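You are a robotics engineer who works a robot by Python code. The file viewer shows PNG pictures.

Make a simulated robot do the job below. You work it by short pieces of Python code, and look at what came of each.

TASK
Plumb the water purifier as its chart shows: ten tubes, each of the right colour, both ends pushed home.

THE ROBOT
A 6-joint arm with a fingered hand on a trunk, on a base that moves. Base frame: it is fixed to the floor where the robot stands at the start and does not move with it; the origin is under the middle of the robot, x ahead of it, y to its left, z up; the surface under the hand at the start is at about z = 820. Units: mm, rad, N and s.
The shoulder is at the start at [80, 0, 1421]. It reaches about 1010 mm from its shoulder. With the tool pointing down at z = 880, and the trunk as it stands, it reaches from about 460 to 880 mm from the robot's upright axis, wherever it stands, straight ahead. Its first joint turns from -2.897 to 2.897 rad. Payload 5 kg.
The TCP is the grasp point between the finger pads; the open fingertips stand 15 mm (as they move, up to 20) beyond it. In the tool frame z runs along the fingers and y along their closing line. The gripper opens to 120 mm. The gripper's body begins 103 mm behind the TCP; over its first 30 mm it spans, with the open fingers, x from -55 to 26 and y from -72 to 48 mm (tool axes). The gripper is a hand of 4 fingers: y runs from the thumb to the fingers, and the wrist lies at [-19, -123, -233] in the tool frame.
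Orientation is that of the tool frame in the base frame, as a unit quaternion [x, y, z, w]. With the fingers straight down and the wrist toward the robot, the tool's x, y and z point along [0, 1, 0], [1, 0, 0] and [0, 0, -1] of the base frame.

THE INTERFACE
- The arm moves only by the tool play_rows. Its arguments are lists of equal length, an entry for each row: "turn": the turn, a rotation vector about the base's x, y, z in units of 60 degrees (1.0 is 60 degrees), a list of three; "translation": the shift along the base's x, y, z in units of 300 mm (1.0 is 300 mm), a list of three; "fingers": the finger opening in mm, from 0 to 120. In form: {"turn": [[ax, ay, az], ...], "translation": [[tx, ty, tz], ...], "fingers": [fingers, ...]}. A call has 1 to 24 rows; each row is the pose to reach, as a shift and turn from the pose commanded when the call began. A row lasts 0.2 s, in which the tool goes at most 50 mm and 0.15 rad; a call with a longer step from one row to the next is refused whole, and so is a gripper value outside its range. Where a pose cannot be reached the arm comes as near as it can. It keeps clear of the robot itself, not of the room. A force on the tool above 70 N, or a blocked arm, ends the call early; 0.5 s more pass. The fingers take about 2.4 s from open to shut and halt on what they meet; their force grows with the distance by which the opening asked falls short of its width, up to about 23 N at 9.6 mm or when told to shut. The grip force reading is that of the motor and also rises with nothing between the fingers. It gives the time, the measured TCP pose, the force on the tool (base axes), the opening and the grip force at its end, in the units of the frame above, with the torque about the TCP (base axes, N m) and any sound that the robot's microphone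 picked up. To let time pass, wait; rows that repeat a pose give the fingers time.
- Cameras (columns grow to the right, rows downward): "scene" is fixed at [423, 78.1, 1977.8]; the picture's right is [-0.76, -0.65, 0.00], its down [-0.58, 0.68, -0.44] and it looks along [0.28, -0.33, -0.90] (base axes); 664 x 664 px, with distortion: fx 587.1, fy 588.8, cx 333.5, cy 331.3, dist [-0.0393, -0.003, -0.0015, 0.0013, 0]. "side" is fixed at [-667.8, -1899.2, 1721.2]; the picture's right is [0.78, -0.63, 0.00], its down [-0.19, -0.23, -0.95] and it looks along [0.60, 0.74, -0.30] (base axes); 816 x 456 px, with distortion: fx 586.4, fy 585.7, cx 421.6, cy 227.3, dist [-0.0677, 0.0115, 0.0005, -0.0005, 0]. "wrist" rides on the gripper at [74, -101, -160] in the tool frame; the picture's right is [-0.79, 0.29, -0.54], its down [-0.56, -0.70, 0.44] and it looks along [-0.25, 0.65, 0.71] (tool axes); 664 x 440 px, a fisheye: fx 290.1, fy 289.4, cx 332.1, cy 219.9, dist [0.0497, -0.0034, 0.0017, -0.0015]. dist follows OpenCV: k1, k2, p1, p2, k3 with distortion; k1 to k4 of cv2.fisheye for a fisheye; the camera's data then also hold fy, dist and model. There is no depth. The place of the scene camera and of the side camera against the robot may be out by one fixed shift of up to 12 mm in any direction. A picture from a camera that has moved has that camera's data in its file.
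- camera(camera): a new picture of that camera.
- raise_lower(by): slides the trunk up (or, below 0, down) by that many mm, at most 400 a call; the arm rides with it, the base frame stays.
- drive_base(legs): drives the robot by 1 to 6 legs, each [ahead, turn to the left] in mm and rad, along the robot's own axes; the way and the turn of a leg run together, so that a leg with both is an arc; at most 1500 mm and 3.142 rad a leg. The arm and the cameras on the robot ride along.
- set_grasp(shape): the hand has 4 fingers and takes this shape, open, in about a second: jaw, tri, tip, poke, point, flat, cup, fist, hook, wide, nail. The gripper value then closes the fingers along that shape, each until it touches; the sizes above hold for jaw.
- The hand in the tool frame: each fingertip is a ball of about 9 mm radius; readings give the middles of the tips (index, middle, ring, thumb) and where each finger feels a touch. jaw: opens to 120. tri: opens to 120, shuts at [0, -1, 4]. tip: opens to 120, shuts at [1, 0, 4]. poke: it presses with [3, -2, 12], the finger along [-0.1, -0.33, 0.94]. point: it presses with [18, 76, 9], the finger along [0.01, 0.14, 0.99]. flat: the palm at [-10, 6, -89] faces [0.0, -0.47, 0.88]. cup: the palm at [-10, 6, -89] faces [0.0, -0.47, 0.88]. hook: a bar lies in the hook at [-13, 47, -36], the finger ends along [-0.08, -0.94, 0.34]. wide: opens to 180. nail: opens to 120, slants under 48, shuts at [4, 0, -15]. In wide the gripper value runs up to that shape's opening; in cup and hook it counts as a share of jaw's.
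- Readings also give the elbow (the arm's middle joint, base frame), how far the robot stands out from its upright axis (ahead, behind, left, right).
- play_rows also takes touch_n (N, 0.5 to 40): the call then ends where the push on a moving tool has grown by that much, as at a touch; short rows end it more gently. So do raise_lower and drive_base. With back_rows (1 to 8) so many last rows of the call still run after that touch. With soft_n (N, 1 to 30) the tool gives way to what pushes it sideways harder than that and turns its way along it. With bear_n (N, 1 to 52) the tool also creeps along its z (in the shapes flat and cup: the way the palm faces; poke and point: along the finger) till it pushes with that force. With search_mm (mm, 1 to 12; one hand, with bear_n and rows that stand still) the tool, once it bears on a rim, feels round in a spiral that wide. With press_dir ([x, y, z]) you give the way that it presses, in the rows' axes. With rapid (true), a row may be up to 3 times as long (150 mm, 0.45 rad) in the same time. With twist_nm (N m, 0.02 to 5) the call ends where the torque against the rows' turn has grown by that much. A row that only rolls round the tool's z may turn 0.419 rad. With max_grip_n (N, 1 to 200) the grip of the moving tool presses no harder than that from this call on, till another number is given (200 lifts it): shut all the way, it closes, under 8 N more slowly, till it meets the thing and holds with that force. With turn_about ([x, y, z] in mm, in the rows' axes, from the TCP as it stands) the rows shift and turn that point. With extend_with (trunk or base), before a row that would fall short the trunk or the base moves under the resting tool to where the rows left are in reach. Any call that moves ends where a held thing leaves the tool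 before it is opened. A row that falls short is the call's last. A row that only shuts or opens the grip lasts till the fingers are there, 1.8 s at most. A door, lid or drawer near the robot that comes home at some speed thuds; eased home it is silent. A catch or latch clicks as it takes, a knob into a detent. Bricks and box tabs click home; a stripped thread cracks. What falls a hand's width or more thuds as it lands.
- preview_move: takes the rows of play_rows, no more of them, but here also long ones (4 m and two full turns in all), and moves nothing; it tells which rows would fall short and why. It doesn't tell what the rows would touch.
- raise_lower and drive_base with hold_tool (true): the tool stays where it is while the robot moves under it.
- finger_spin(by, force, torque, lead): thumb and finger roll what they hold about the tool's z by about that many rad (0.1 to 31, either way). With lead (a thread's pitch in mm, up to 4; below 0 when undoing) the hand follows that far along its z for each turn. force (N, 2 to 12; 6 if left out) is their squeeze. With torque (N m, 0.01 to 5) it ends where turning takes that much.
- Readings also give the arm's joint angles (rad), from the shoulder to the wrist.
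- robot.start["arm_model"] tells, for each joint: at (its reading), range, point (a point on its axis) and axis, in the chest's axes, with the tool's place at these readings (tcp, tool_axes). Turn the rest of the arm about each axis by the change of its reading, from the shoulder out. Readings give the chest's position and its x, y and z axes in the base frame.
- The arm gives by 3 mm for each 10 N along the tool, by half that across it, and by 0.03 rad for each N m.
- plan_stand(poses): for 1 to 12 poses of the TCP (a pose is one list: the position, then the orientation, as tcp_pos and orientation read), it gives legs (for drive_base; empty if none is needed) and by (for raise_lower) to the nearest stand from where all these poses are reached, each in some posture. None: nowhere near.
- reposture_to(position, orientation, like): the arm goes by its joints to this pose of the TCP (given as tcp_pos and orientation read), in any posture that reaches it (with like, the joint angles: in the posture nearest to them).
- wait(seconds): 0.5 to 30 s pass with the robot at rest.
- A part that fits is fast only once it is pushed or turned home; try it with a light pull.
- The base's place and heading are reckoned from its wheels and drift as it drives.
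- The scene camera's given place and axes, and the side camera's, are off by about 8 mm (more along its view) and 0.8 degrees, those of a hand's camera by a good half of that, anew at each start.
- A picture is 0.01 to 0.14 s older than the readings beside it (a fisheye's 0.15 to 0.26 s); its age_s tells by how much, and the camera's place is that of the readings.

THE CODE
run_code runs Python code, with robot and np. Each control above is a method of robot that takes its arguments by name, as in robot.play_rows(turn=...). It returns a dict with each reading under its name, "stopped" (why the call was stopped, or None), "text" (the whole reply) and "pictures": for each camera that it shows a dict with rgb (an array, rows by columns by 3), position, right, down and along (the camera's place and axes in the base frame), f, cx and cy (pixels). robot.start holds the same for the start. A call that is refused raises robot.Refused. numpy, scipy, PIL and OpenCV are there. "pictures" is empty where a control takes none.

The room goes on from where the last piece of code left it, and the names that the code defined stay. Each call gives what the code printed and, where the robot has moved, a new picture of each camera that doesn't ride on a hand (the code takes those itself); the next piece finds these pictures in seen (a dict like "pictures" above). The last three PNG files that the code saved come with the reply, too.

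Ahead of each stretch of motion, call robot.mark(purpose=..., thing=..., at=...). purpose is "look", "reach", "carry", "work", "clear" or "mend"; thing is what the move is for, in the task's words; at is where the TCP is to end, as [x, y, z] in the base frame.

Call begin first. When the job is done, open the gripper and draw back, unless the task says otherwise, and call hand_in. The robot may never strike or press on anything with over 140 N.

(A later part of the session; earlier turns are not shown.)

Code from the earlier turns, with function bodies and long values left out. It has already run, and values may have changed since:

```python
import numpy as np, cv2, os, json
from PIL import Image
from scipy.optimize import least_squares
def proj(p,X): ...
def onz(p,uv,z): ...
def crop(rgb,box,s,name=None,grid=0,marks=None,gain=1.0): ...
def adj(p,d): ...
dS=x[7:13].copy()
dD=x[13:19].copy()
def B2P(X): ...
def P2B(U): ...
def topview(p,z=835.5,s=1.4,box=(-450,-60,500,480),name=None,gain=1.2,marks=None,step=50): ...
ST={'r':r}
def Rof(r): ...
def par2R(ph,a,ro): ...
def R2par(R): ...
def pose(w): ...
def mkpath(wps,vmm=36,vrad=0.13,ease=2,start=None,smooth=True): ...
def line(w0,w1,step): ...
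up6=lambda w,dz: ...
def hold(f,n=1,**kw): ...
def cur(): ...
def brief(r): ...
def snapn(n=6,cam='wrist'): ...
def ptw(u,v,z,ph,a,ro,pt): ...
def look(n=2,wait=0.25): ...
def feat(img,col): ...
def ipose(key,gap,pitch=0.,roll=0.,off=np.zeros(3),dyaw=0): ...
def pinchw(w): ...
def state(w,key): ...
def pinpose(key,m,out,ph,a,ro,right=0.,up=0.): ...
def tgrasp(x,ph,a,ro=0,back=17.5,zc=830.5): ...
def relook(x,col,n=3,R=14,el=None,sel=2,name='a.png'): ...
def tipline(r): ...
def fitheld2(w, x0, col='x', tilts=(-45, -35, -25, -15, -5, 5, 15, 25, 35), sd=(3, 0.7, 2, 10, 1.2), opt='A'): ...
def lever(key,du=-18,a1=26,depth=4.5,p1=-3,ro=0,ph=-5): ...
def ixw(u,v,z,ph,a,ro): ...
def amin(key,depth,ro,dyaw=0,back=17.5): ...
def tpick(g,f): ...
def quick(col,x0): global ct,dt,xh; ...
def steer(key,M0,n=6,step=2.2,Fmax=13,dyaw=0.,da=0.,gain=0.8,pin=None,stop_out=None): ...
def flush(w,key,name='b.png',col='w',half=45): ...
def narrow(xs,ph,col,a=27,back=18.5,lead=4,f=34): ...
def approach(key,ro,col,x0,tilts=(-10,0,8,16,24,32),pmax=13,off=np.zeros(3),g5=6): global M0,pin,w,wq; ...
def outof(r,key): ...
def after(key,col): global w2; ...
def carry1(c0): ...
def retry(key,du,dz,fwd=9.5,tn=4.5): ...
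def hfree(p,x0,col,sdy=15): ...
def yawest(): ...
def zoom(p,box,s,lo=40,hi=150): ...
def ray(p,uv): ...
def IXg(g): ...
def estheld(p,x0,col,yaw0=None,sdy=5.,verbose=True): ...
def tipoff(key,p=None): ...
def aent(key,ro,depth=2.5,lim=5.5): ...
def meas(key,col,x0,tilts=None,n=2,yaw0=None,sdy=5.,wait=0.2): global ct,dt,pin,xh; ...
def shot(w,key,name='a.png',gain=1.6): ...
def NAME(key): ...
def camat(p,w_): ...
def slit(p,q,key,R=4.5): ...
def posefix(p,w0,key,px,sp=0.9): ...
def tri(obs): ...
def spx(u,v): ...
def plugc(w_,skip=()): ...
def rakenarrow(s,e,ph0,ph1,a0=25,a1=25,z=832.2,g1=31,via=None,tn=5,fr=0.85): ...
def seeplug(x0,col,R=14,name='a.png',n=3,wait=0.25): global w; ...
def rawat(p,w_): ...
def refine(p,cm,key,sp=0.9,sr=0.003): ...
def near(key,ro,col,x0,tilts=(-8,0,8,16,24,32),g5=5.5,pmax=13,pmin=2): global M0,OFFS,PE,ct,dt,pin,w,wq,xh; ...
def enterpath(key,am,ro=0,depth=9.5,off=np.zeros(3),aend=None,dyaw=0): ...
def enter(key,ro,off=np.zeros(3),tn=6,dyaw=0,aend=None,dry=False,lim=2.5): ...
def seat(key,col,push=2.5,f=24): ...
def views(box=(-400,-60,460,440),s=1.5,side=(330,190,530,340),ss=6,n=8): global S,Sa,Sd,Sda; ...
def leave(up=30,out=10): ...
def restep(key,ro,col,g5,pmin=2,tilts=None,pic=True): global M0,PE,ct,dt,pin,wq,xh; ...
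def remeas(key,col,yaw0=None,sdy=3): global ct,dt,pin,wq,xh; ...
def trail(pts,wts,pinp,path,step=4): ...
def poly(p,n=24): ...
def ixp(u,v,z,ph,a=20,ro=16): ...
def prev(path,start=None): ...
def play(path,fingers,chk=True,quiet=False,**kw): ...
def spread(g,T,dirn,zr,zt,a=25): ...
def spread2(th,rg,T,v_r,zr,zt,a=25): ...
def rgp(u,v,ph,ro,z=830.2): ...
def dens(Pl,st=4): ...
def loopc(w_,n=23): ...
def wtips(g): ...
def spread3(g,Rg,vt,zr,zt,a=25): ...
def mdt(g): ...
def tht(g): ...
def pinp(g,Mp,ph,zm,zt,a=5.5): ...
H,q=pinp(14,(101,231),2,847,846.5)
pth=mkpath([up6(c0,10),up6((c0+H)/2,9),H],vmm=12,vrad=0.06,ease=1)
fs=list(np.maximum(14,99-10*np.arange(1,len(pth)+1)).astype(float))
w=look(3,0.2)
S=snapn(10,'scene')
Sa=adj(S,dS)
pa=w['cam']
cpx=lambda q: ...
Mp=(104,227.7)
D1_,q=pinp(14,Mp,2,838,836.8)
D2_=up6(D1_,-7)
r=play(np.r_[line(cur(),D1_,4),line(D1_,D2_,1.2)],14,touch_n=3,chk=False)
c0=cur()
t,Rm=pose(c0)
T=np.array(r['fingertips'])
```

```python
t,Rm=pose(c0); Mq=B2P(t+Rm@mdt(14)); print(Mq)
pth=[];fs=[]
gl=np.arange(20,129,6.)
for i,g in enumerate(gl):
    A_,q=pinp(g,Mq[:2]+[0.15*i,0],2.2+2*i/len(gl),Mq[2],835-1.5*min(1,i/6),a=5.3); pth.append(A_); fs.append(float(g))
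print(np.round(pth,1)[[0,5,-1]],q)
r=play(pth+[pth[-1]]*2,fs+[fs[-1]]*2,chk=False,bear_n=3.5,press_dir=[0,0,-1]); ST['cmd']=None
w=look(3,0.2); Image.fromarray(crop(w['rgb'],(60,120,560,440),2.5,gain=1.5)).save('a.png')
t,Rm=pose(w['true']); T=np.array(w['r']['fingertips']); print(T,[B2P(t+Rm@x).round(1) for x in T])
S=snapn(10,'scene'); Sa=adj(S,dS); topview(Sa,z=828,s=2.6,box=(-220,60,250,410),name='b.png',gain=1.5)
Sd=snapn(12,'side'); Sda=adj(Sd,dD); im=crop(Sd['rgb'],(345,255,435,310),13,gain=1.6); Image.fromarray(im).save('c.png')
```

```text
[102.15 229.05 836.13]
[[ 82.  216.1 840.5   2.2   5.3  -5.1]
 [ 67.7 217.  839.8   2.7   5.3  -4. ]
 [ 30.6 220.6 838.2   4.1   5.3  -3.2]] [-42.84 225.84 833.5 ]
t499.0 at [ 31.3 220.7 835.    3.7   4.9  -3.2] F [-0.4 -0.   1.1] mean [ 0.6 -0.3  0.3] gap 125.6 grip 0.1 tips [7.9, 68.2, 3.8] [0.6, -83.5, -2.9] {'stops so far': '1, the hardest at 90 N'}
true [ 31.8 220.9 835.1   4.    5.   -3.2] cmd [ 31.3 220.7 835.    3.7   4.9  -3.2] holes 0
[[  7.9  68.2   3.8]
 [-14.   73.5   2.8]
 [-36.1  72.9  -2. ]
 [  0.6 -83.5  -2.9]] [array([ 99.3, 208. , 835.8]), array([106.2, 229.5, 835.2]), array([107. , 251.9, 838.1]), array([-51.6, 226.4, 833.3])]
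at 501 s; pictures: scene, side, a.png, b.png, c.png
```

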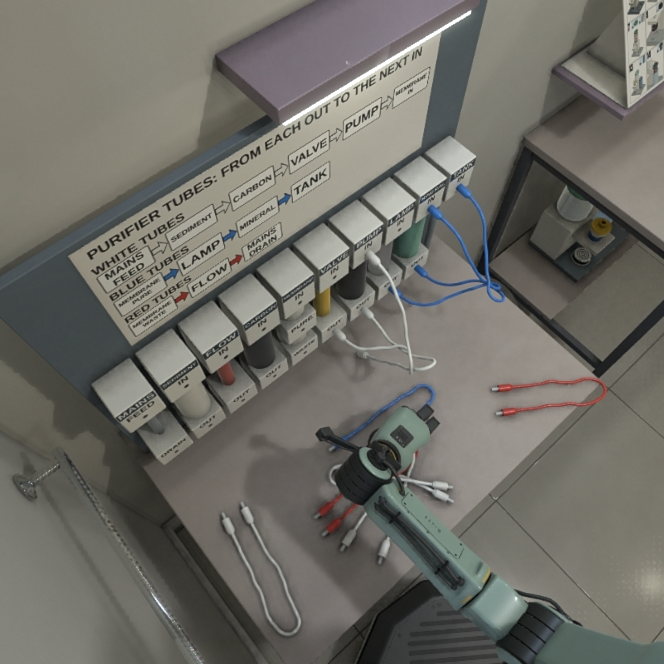

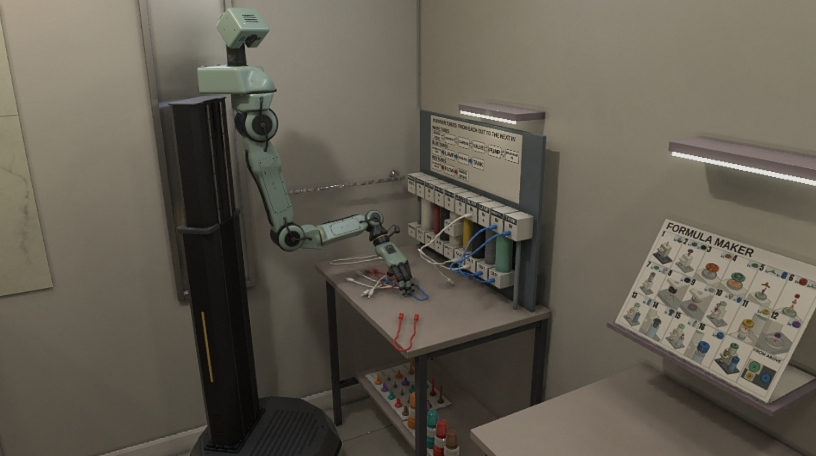

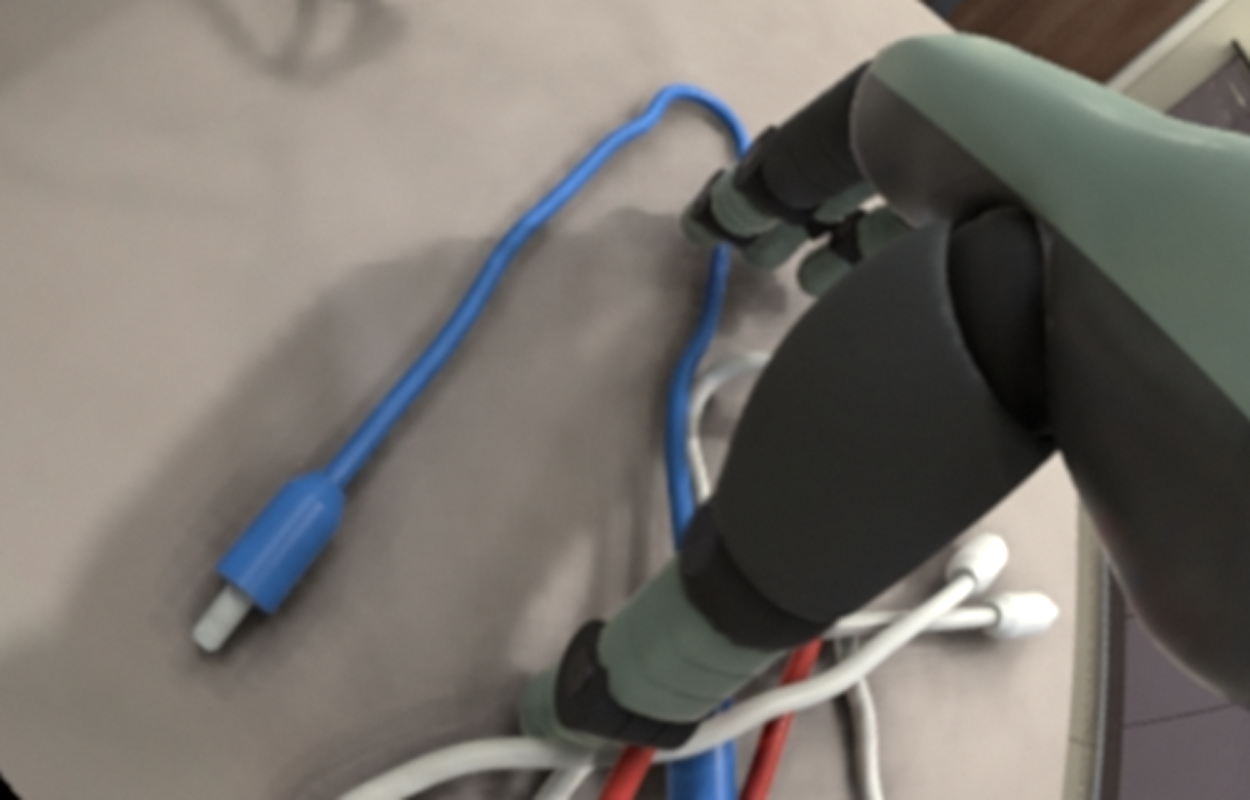

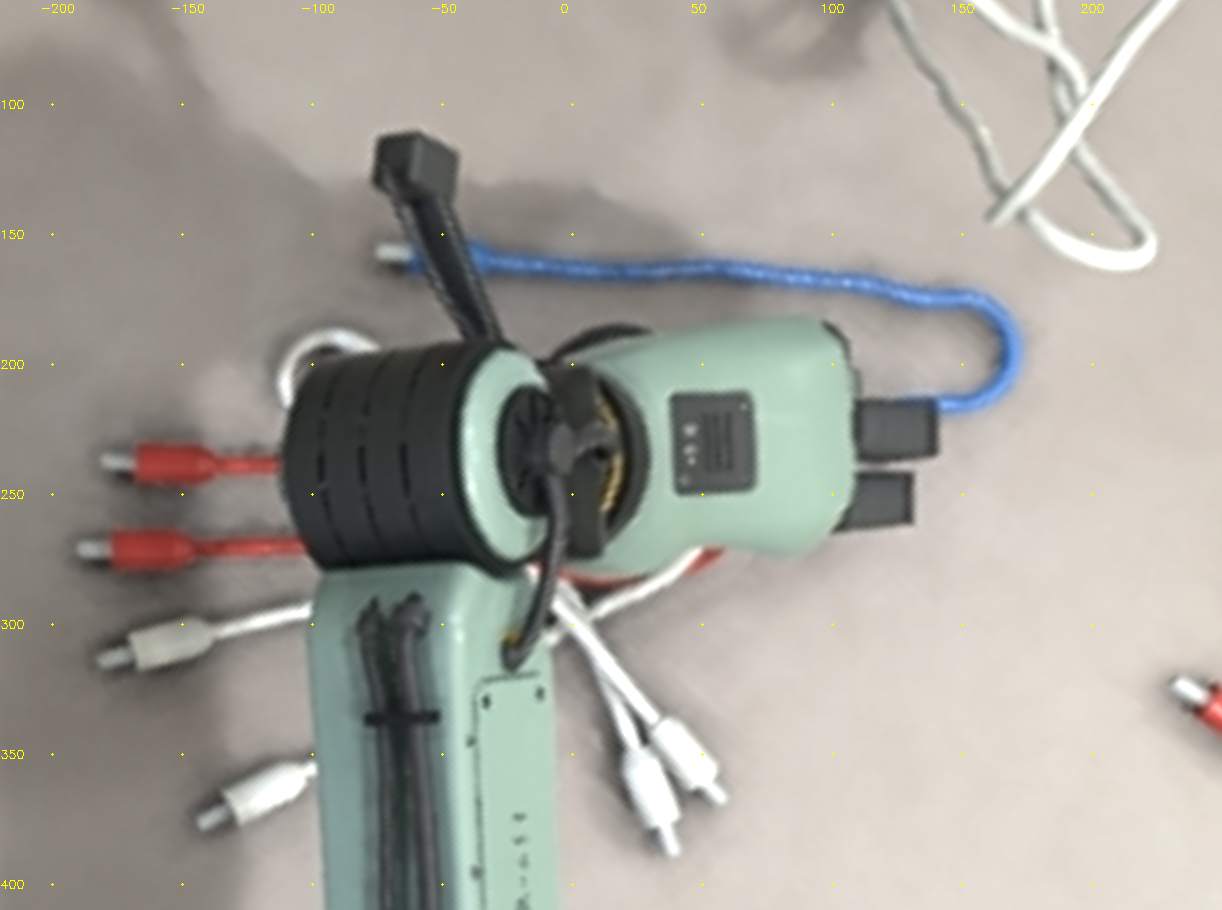

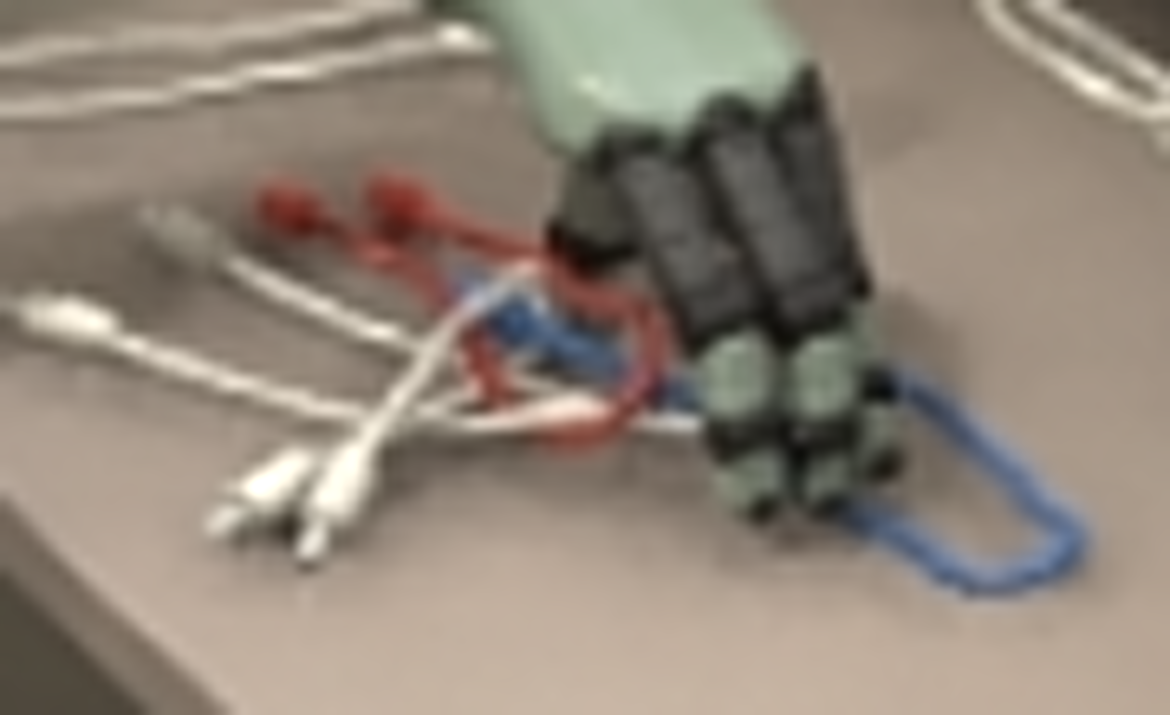

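```python
w=look(8,0.1); pa=w['cam']; Image.fromarray(crop(w['rgb'],(200,300,500,440),4.2,gain=1.7)).save('a.png')
Sd=snapn(24,'side'); Sda=adj(Sd,dD); im=crop(Sd['rgb'],(355,262,415,297),20,gain=1.7); Image.fromarray(im).save('c.png')
for q in [(-51,226,833),(-75,250,828),(-35,245,828),(0,240,825),(-160,238,828),(55,265,825)]: print(q,((proj(Sda,P2B(q))[0]-[355,262]+.5)*20).round(0),((proj(pa,P2B(q))[0]-[200,300]+.5)*4.2).round(0))
```

```text
true [ 31.8 220.9 835.    4.    5.   -3.3] cmd [ 31.3 220.7 835.    3.7   4.9  -3.2] holes 0
(-51, 226, 833) [696. 315.] [351. 443.]
(-75, 250, 828) [532. 320.] [429. 674.]
(-35, 245, 828) [646. 385.] [501. 393.]
(0, 240, 825) [750. 458.] [543. 171.]
(-160, 238, 828) [403. 165.] [  92. 1209.]
(55, 265, 825) [764. 588.] [751. -30.]
at 501 s; pictures: a.png, c.png
```

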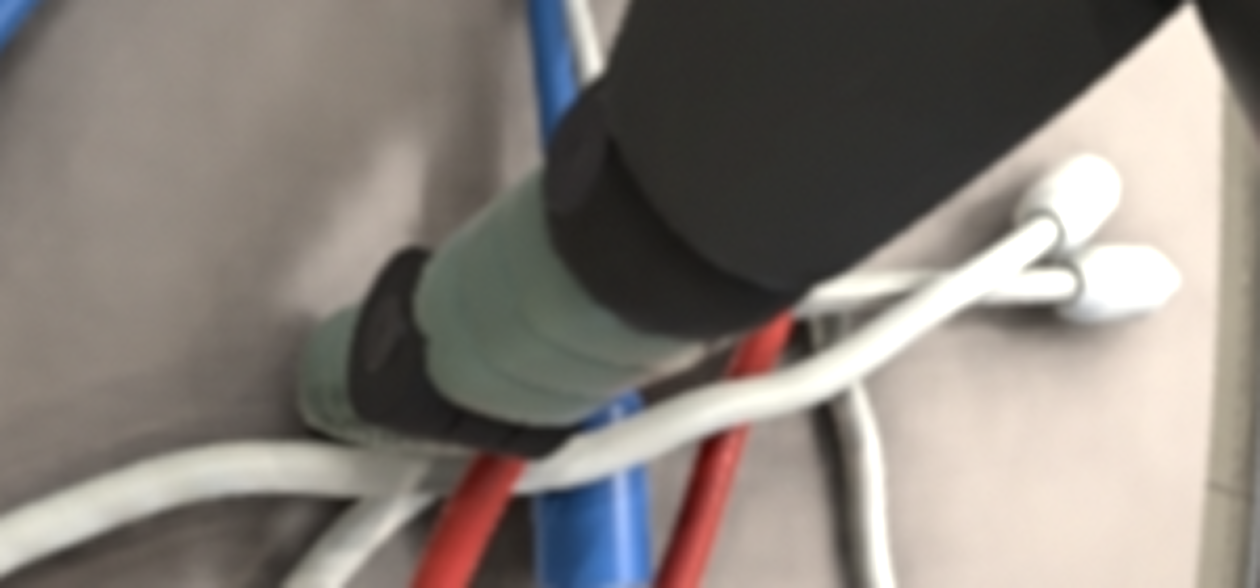

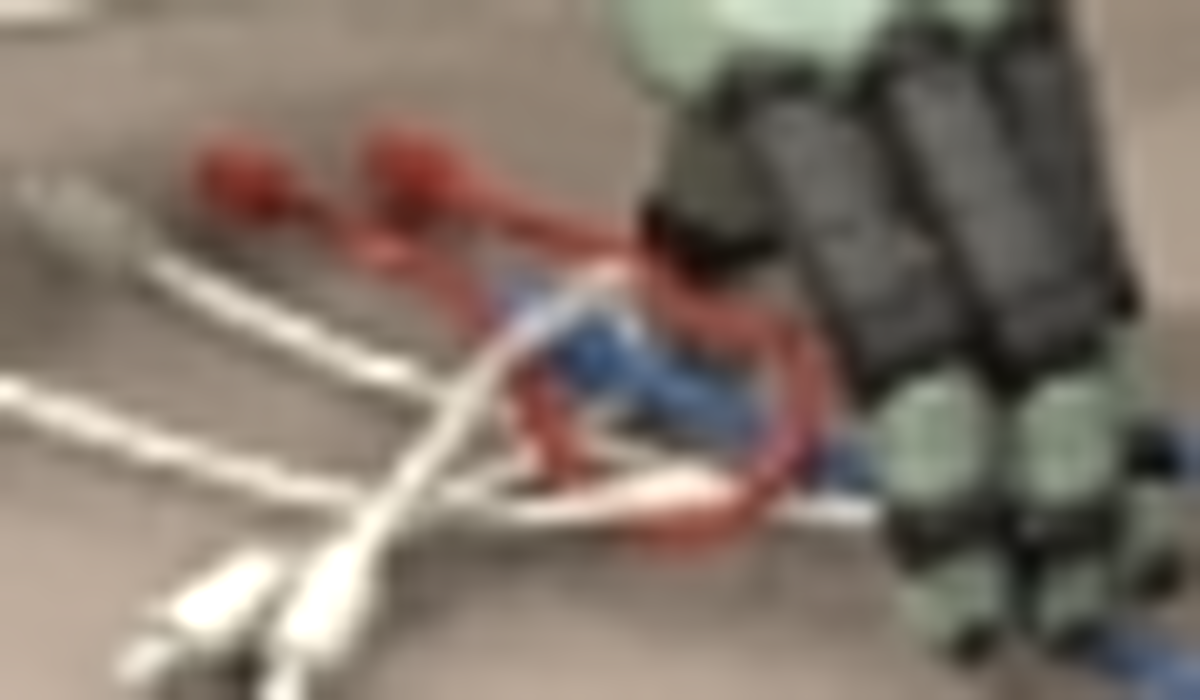

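```python
cpx=lambda q:(np.array(q,float)+.5)/2.5-.5+[60,120]
print(B2P(onz(pa,cpx([[744,145],[730,115],[722,250],[714,295],[704,335],[683,375],[676,420],[682,510]]),823.7)).round(1))
print(B2P(onz(pa,cpx([[765,358],[720,372],[697,410],[700,480]]),824)).round(1))
t,Rm=pose(w['true']); T=np.array(w['r']['fingertips']); print([B2P(t+Rm@x).round(1) for x in T],w['r']['wrist_force'])
```

```text
[[162.3 210.7 823.7]
 [173.8 200.  823.7]
 [104.5 219.7 823.7]
 [ 84.7 223.3 823.7]
 [ 68.2 225.4 823.7]
 [ 50.8 224.2 823.7]
 [ 36.1 227.5 823.7]
 [ 12.4 238.8 823.7]]
[[ 74.1 247.3 824. ]
 [ 59.2 234.6 824. ]
 [ 42.7 232.1 824. ]
 [ 23.2 240.5 824. ]]
[array([ 99.4, 208. , 835.8]), array([106.2, 229.5, 835.2]), array([107. , 251.9, 838.1]), array([-51.5, 226.4, 833.2])] [0.1, 0.4, 1.1]
at 501 s; pictures: none, as the robot has not moved
```

```python
ST['cmd']=w['true'].copy()
def pin2(th,md,Tq,vm,zm,a=5.0):
    def f(x):
        w_=ptw(*Tq,x[0],a,x[1],th); t,R=pose(w_); q=B2P(t+R@md); return [q[1]-vm,q[2]-zm]
    x=least_squares(f,[5,-3]).x; w_=ptw(*Tq,x[0],a,x[1],th); t,R=pose(w_); return w_,B2P(t+R@md)
Tq=np.array([-51.5,226.4,834.0])
A1,_=pin2(T[3],T[1],Tq,224,837.3); A2,_=pin2(T[3],T[1],Tq,219.6,837); A3,q=pin2(T[3],T[1],Tq,219.6,832.3); print(A3.round(1),q)
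r=play([A1,A2,(A2+A3)/2,A3],128,chk=False)
t,Rm=pose(np.r_[B2P(r['tcp_pos']),R2par(Rof(r))]); T=np.array(r['fingertips']); print(T,[B2P(t+Rm@x).round(1) for x in T])
```

```text
[ 31.4 215.7 833.9   7.6   5.   -1.9] [106.12 219.6  832.3 ]
t501.5 at [ 29.8 215.7 835.8   7.6   5.4  -2.2] F [ 0.3 -0.1  2.5] gap 125.4 grip 0.1 tips [7.9, 68.2, 3.8] [-0.3, -73.1, 0.7] {'stops so far': '1, the hardest at 90 N'}
[[  7.9  68.2   3.8]
 [-14.2  73.4   2.1]
 [-36.1  72.9  -2. ]
 [ -0.3 -73.1   0.7]] [array([ 96.4, 198.5, 835.3]), array([104.5, 219.8, 835.2]), array([106.9, 241.8, 837.2]), array([-42.5, 225.7, 832.3])]
at 502 s; pictures: scene, side
```

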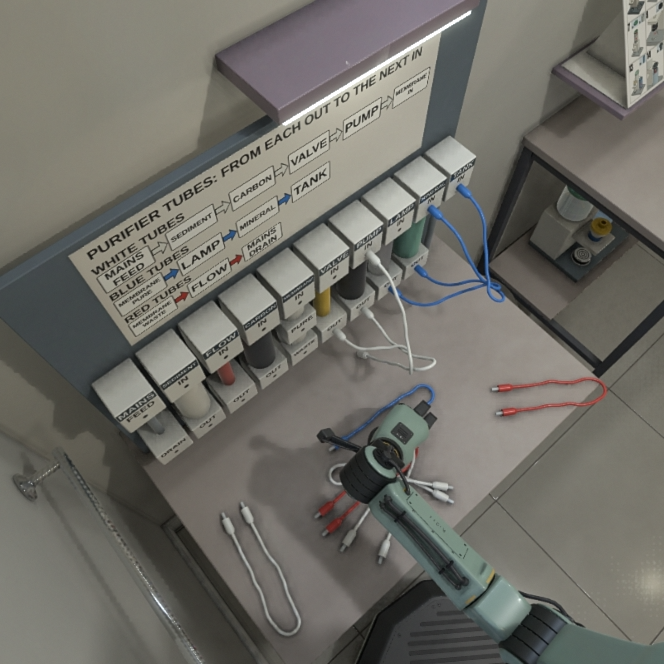

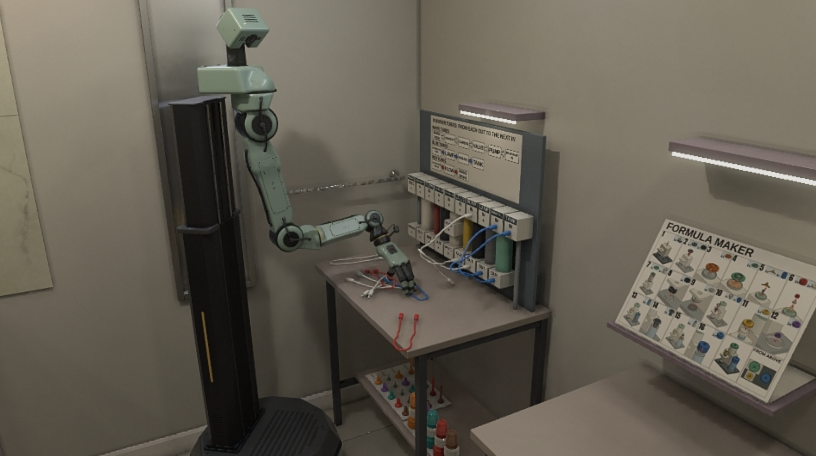

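```python
def mdw(g): return np.array([-14.3,np.interp(g,[128,150,179],[73.4,83.2,99]),np.interp(g,[128,150,179],[2.8,-3.6,-19])])
def thw(g): return np.array([0,np.interp(g,[128,150,179],[-73.1,-84.9,-100.4]),np.interp(g,[128,150,179],[0.7,-6.5,-19.7])])
def pin3(g,Mp,zm,zt,ph,a=5.):
    f=lambda x:[B2P(pose(ptw(Mp[0],Mp[1],zm,ph,a,x[0],mdw(g)))[0]+par2R(ph,a,x[0])@thw(g))[2]-zt]
    ro=least_squares(f,[-2]).x[0]; w_=ptw(Mp[0],Mp[1],zm,ph,a,ro,mdw(g)); t,R=pose(w_); return w_,B2P(t+R@thw(g))
gl=[128,131.6,135.2,138.8,142.4,146,149.6,153.2]
pth=[pin3(g,(106+0.2*i,219.6),829.6,833.3,7.6)[0] for i,g in enumerate(gl)]
r=play(pth,gl,chk=False)
t,Rm=pose(np.r_[B2P(r['tcp_pos']),R2par(Rof(r))]); T=np.array(r['fingertips']); print(T,[B2P(t+Rm@x).round(1) for x in T])
w=look(3,0.1); Image.fromarray(crop(w['rgb'],(60,120,560,440),2.5,gain=1.5)).save('a.png')
S=snapn(8,'scene'); Sa=adj(S,dS); topview(Sa,z=828,s=2.2,box=(-250,100,250,410),name='b.png',gain=1.5)
```

```text
t503.8 at [ 20.8 214.4 826.5   7.6   5.4  -0.4] F [-1.6  0.3  2.9] gap 159.9 grip 0.0 tips [8.4, 85.1, -7.2] [-0.3, -88.8, -8.9] {'stops so far': '1, the hardest at 90 N'}
[[  8.4  85.1  -7.2]
 [-14.   88.   -8. ]
 [-36.3  86.9  -9.8]
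 [ -0.3 -88.8  -8.9]] [array([104. , 195.6, 835.1]), array([109.9, 217.4, 833.8]), array([111.8, 239.7, 833.5]), array([-67.2, 227.3, 834.6])]
true [ 22.4 215.1 825.5   7.8   5.6  -0.6] cmd [ 21.3 216.3 825.5   7.6   5.   -0.1] holes 0
at 505 s; pictures: scene, side, a.png, b.png
```

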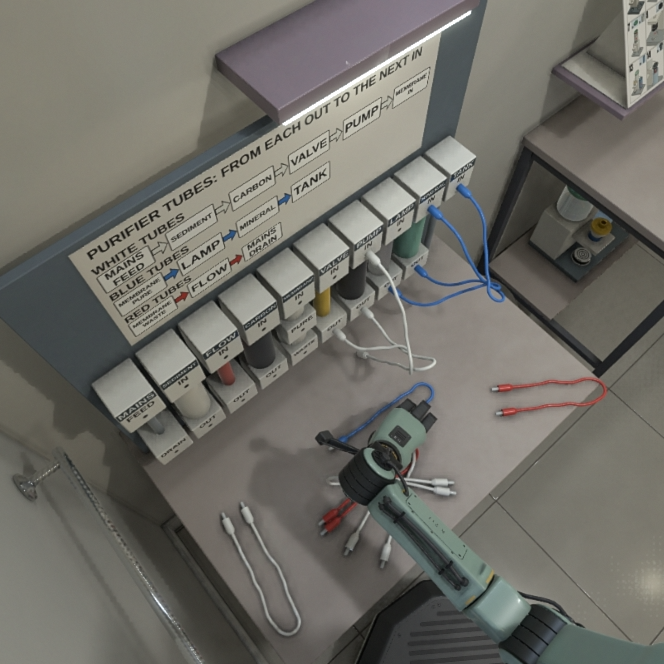

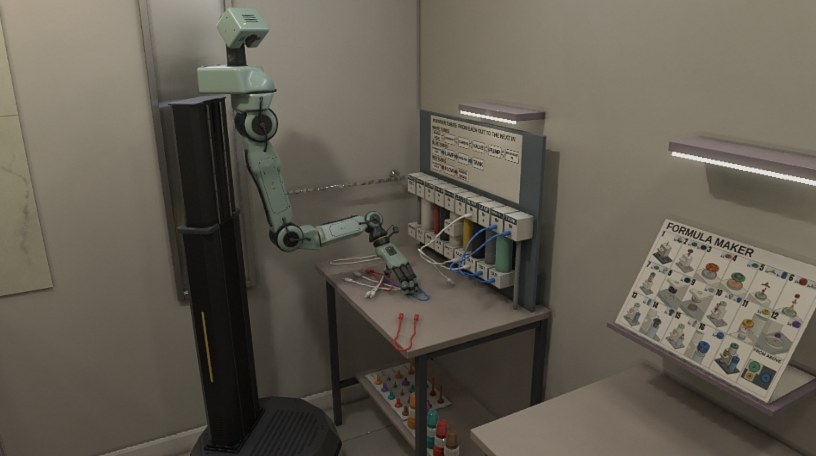

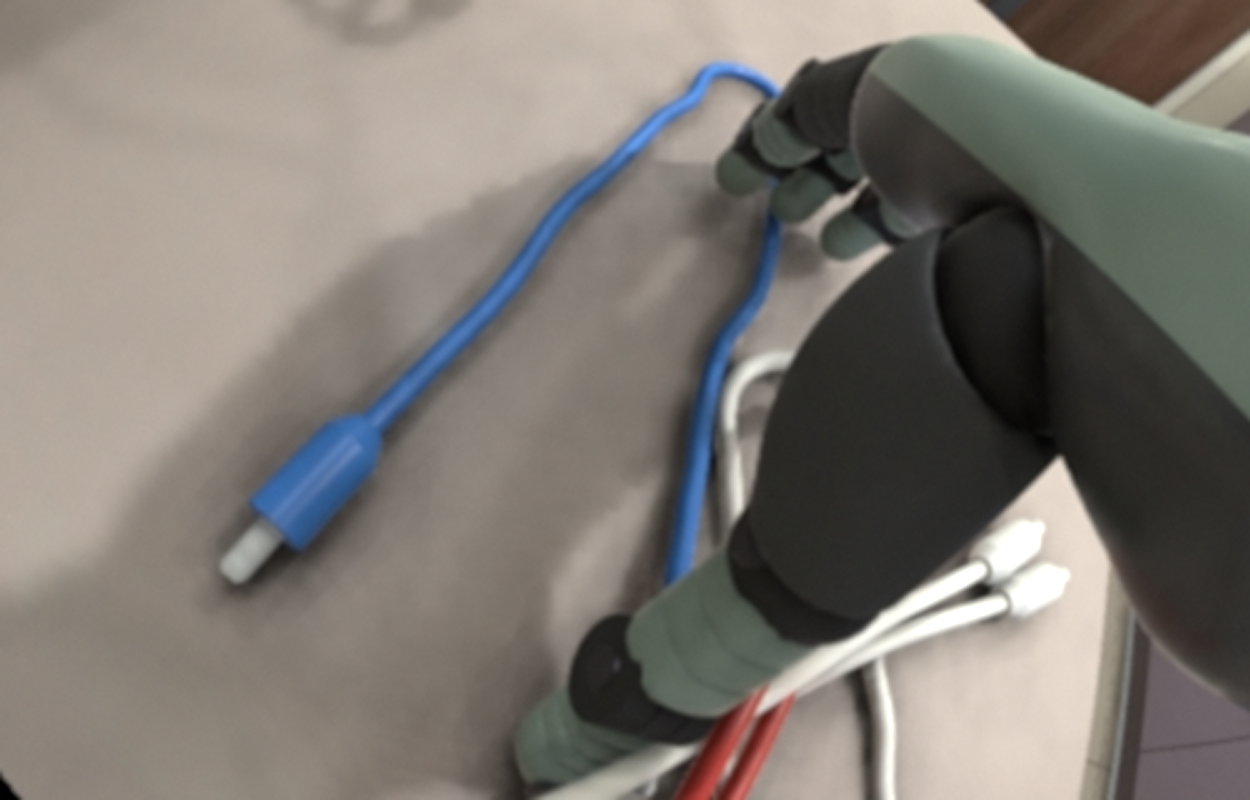

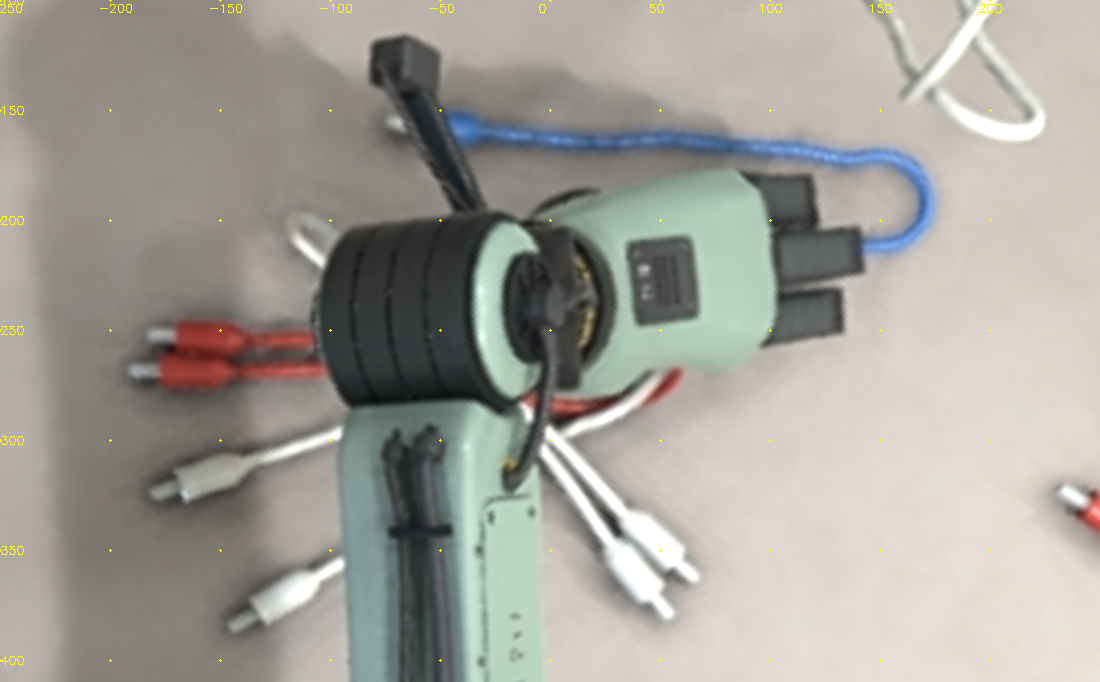

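```python
gl=[163.5,169,174.5,180,180]
pth=[pin3(g,(109.5,219.0),829.4,833.0,7.6,a=4.)[0] for i,g in enumerate(gl)]
r=play(pth,gl,chk=False)
t,Rm=pose(np.r_[B2P(r['tcp_pos']),R2par(Rof(r))]); T=np.array(r['fingertips']); print(T,[B2P(t+Rm@x).round(1) for x in T])
w=look(3,0.1); Image.fromarray(crop(w['rgb'],(60,120,560,440),2.5,gain=1.5)).save('a.png')
S=snapn(8,'scene'); Sa=adj(S,dS); topview(Sa,z=828,s=2.2,box=(-250,100,250,410),name='b.png',gain=1.5)
Sd=snapn(16,'side'); Sda=adj(Sd,dD); im=crop(Sd['rgb'],(345,262,425,302),15,gain=1.7); Image.fromarray(im).save('c.png')
```

```text
t506.3 at [  8.9 217.4 814.4   7.6   4.4  -0.1] F [-0.1  0.   3. ] gap 179.8 grip 0.1 tips [8.2, 98.8, -18.4] [1.3, -100.9, -20.2] {'stops so far': '1, the hardest at 90 N'}
[[   8.2   98.8  -18.4]
 [ -14.1  100.7  -21.2]
 [ -36.2   99.4  -23.1]
 [   1.3 -100.9  -20.2]] [array([105.9, 197.6, 833.6]), array([110.7, 219.6, 834.7]), array([112.4, 241.7, 834.9]), array([-91.1, 231. , 834.5])]
true [  9.9 217.5 812.6   7.6   4.3  -0.2] cmd [  9.1 216.7 812.4   7.6   4.    0.5] holes 0
at 507 s; pictures: scene, side, a.png, b.png, c.png
```

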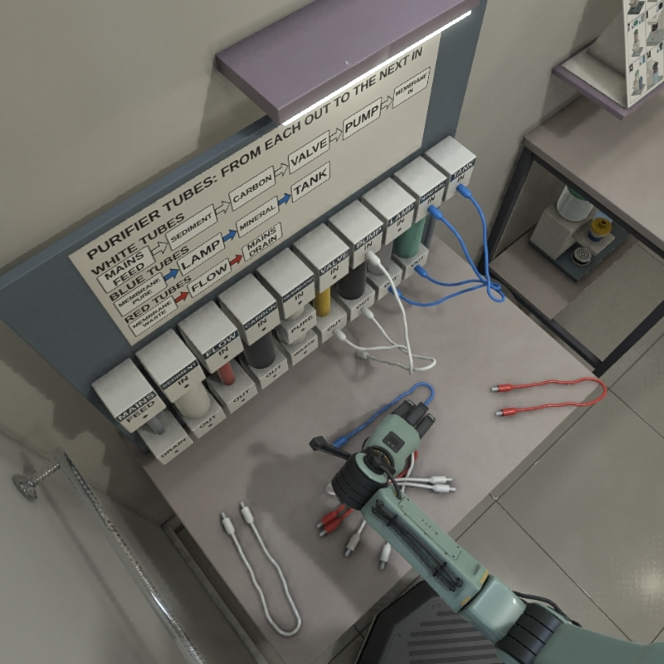

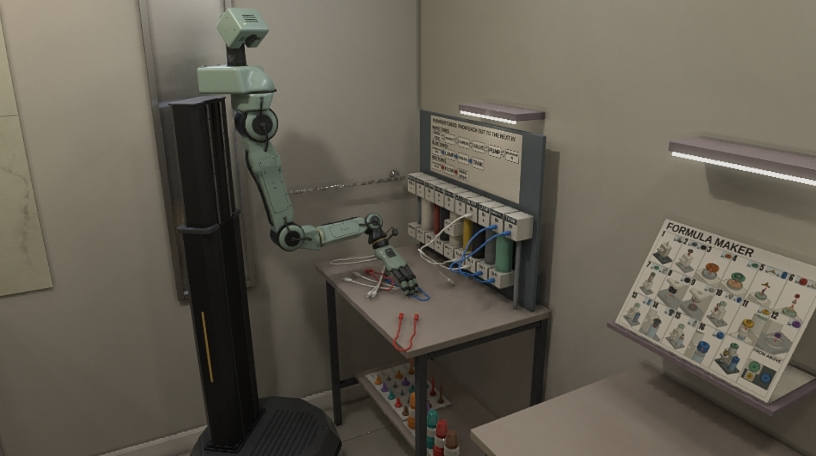

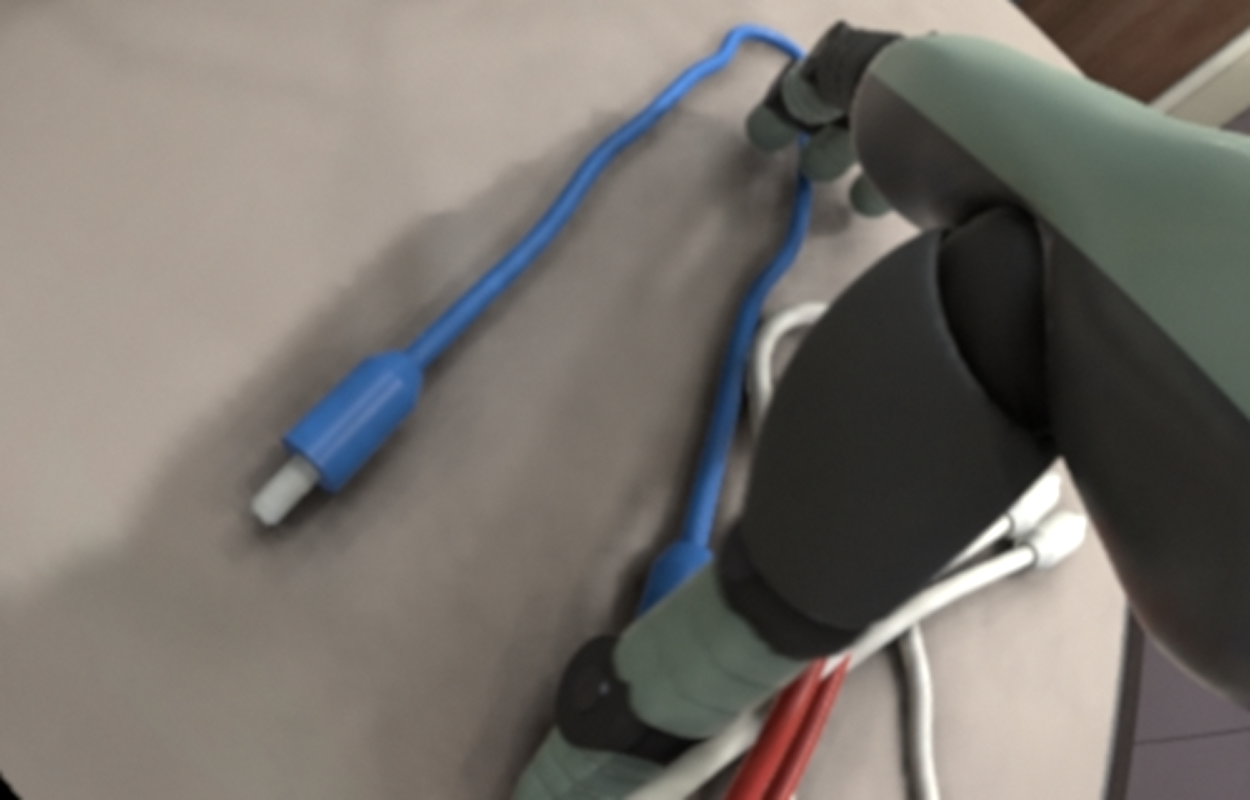

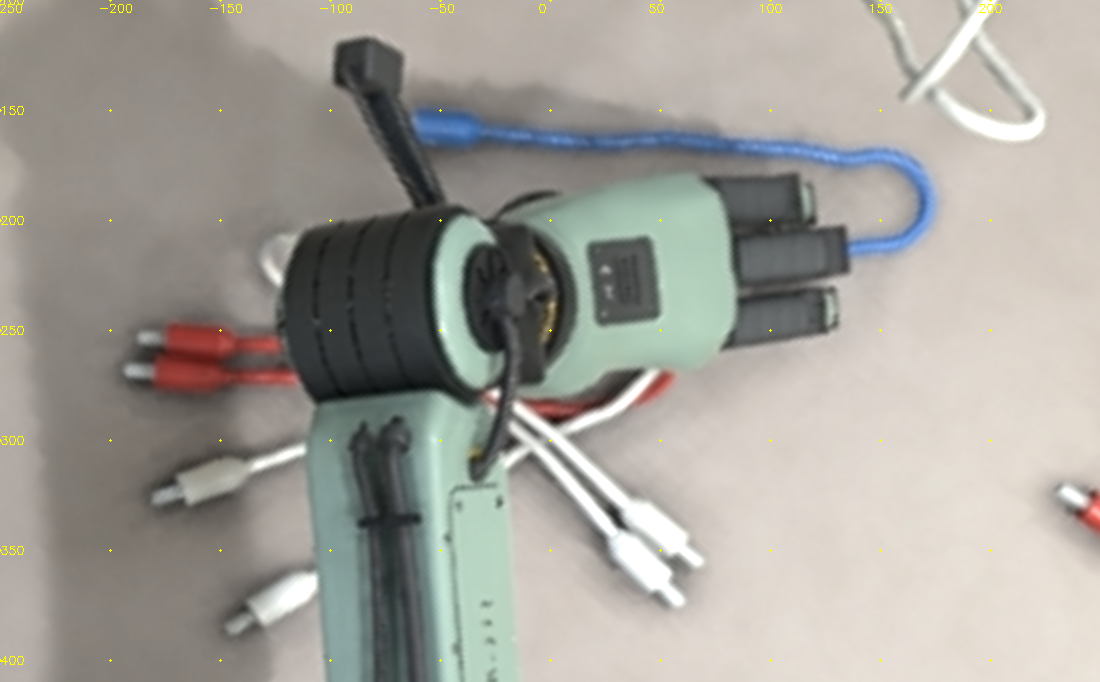

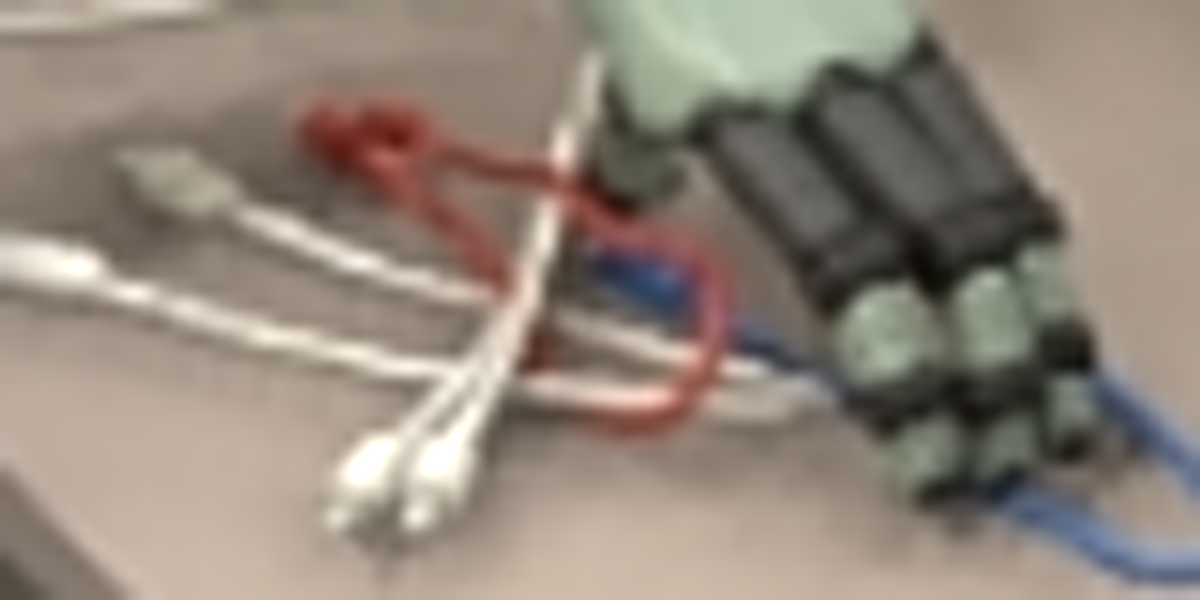

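```python
ST['cmd']=w['true'].copy()
def mdx(g): return mdw(g) if g>=128 else mdt(g)
def thx(g): return thw(g) if g>=128 else tht(g)
pth=[];fs=[]
for i,g in enumerate([172,163,154,145,136,127,118,109,100,91]):
    k=(i+1)/10; Tq=np.array([-91+24*min(1,k*1.3),231-30*min(1,k*1.4),834.5+max(0,k-0.6)*40])
    A_,q=pin2(thx(g),mdx(g),Tq,219-22*k,839+14*k+max(0,k-0.6)*25,a=5+3*k); pth.append(A_); fs.append(float(g))
E_=np.array([-15,165,905,14,14,-4.])
p2=mkpath([up6(pth[-1],18),E_],start=pth[-1],vmm=18,ease=1); pth=np.r_[pth,p2]; fs+=[max(60.,91.-9*(i+1)) for i in range(len(p2))]
print(len(pth),[loopc(x)[0] for x in pth])
robot.mark(purpose='clear',thing='blue tube',at=P2B(E_[:3]).tolist())
r=play(pth,fs,chk=False)
r=robot.set_grasp(shape='nail'); ST['r']=r; ST['f']=r['finger_gap']; brief(r)
w=look(3,0.2); Image.fromarray(np.clip(cv2.resize(w['rgb'],None,fx=2,fy=2,interpolation=cv2.INTER_CUBIC)*1.3,0,255).astype(np.uint8)).save('a.png')
views(box=(-380,-60,330,430),s=1.8,side=(370,200,500,310),ss=8)
```

```text
14 [82, 81, 79, 77, 75, 73, 70, 70, 71, 73, 70, 64, 59, 58]
t509.9 at [-15.4 163.9 903.4  13.8  13.5  -3.1] F [0.4 0.1 0.5] gap 59.3 grip 0.1 tips [8.4, 37.7, 5.3] [0.3, -37.3, 2.8] {'stops so far': '1, the hardest at 90 N'}
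t510.9 at [-15.4 164.2 903.2  13.8  13.6  -3.3] F [-0.2 -0.2 -0.7] gap 110.8 grip 0.1 tips [1.3, 65.2, 4.0] [0.6, -69.5, 2.1] {'stops so far': '1, the hardest at 90 N'}
true [-16.7 166.5 904.8  14.   13.8  -3.2] cmd [-15. 165. 905.  14.  14.  -4.] holes 2
at 511 s; pictures: scene, side, a.png, b.png, c.png
```

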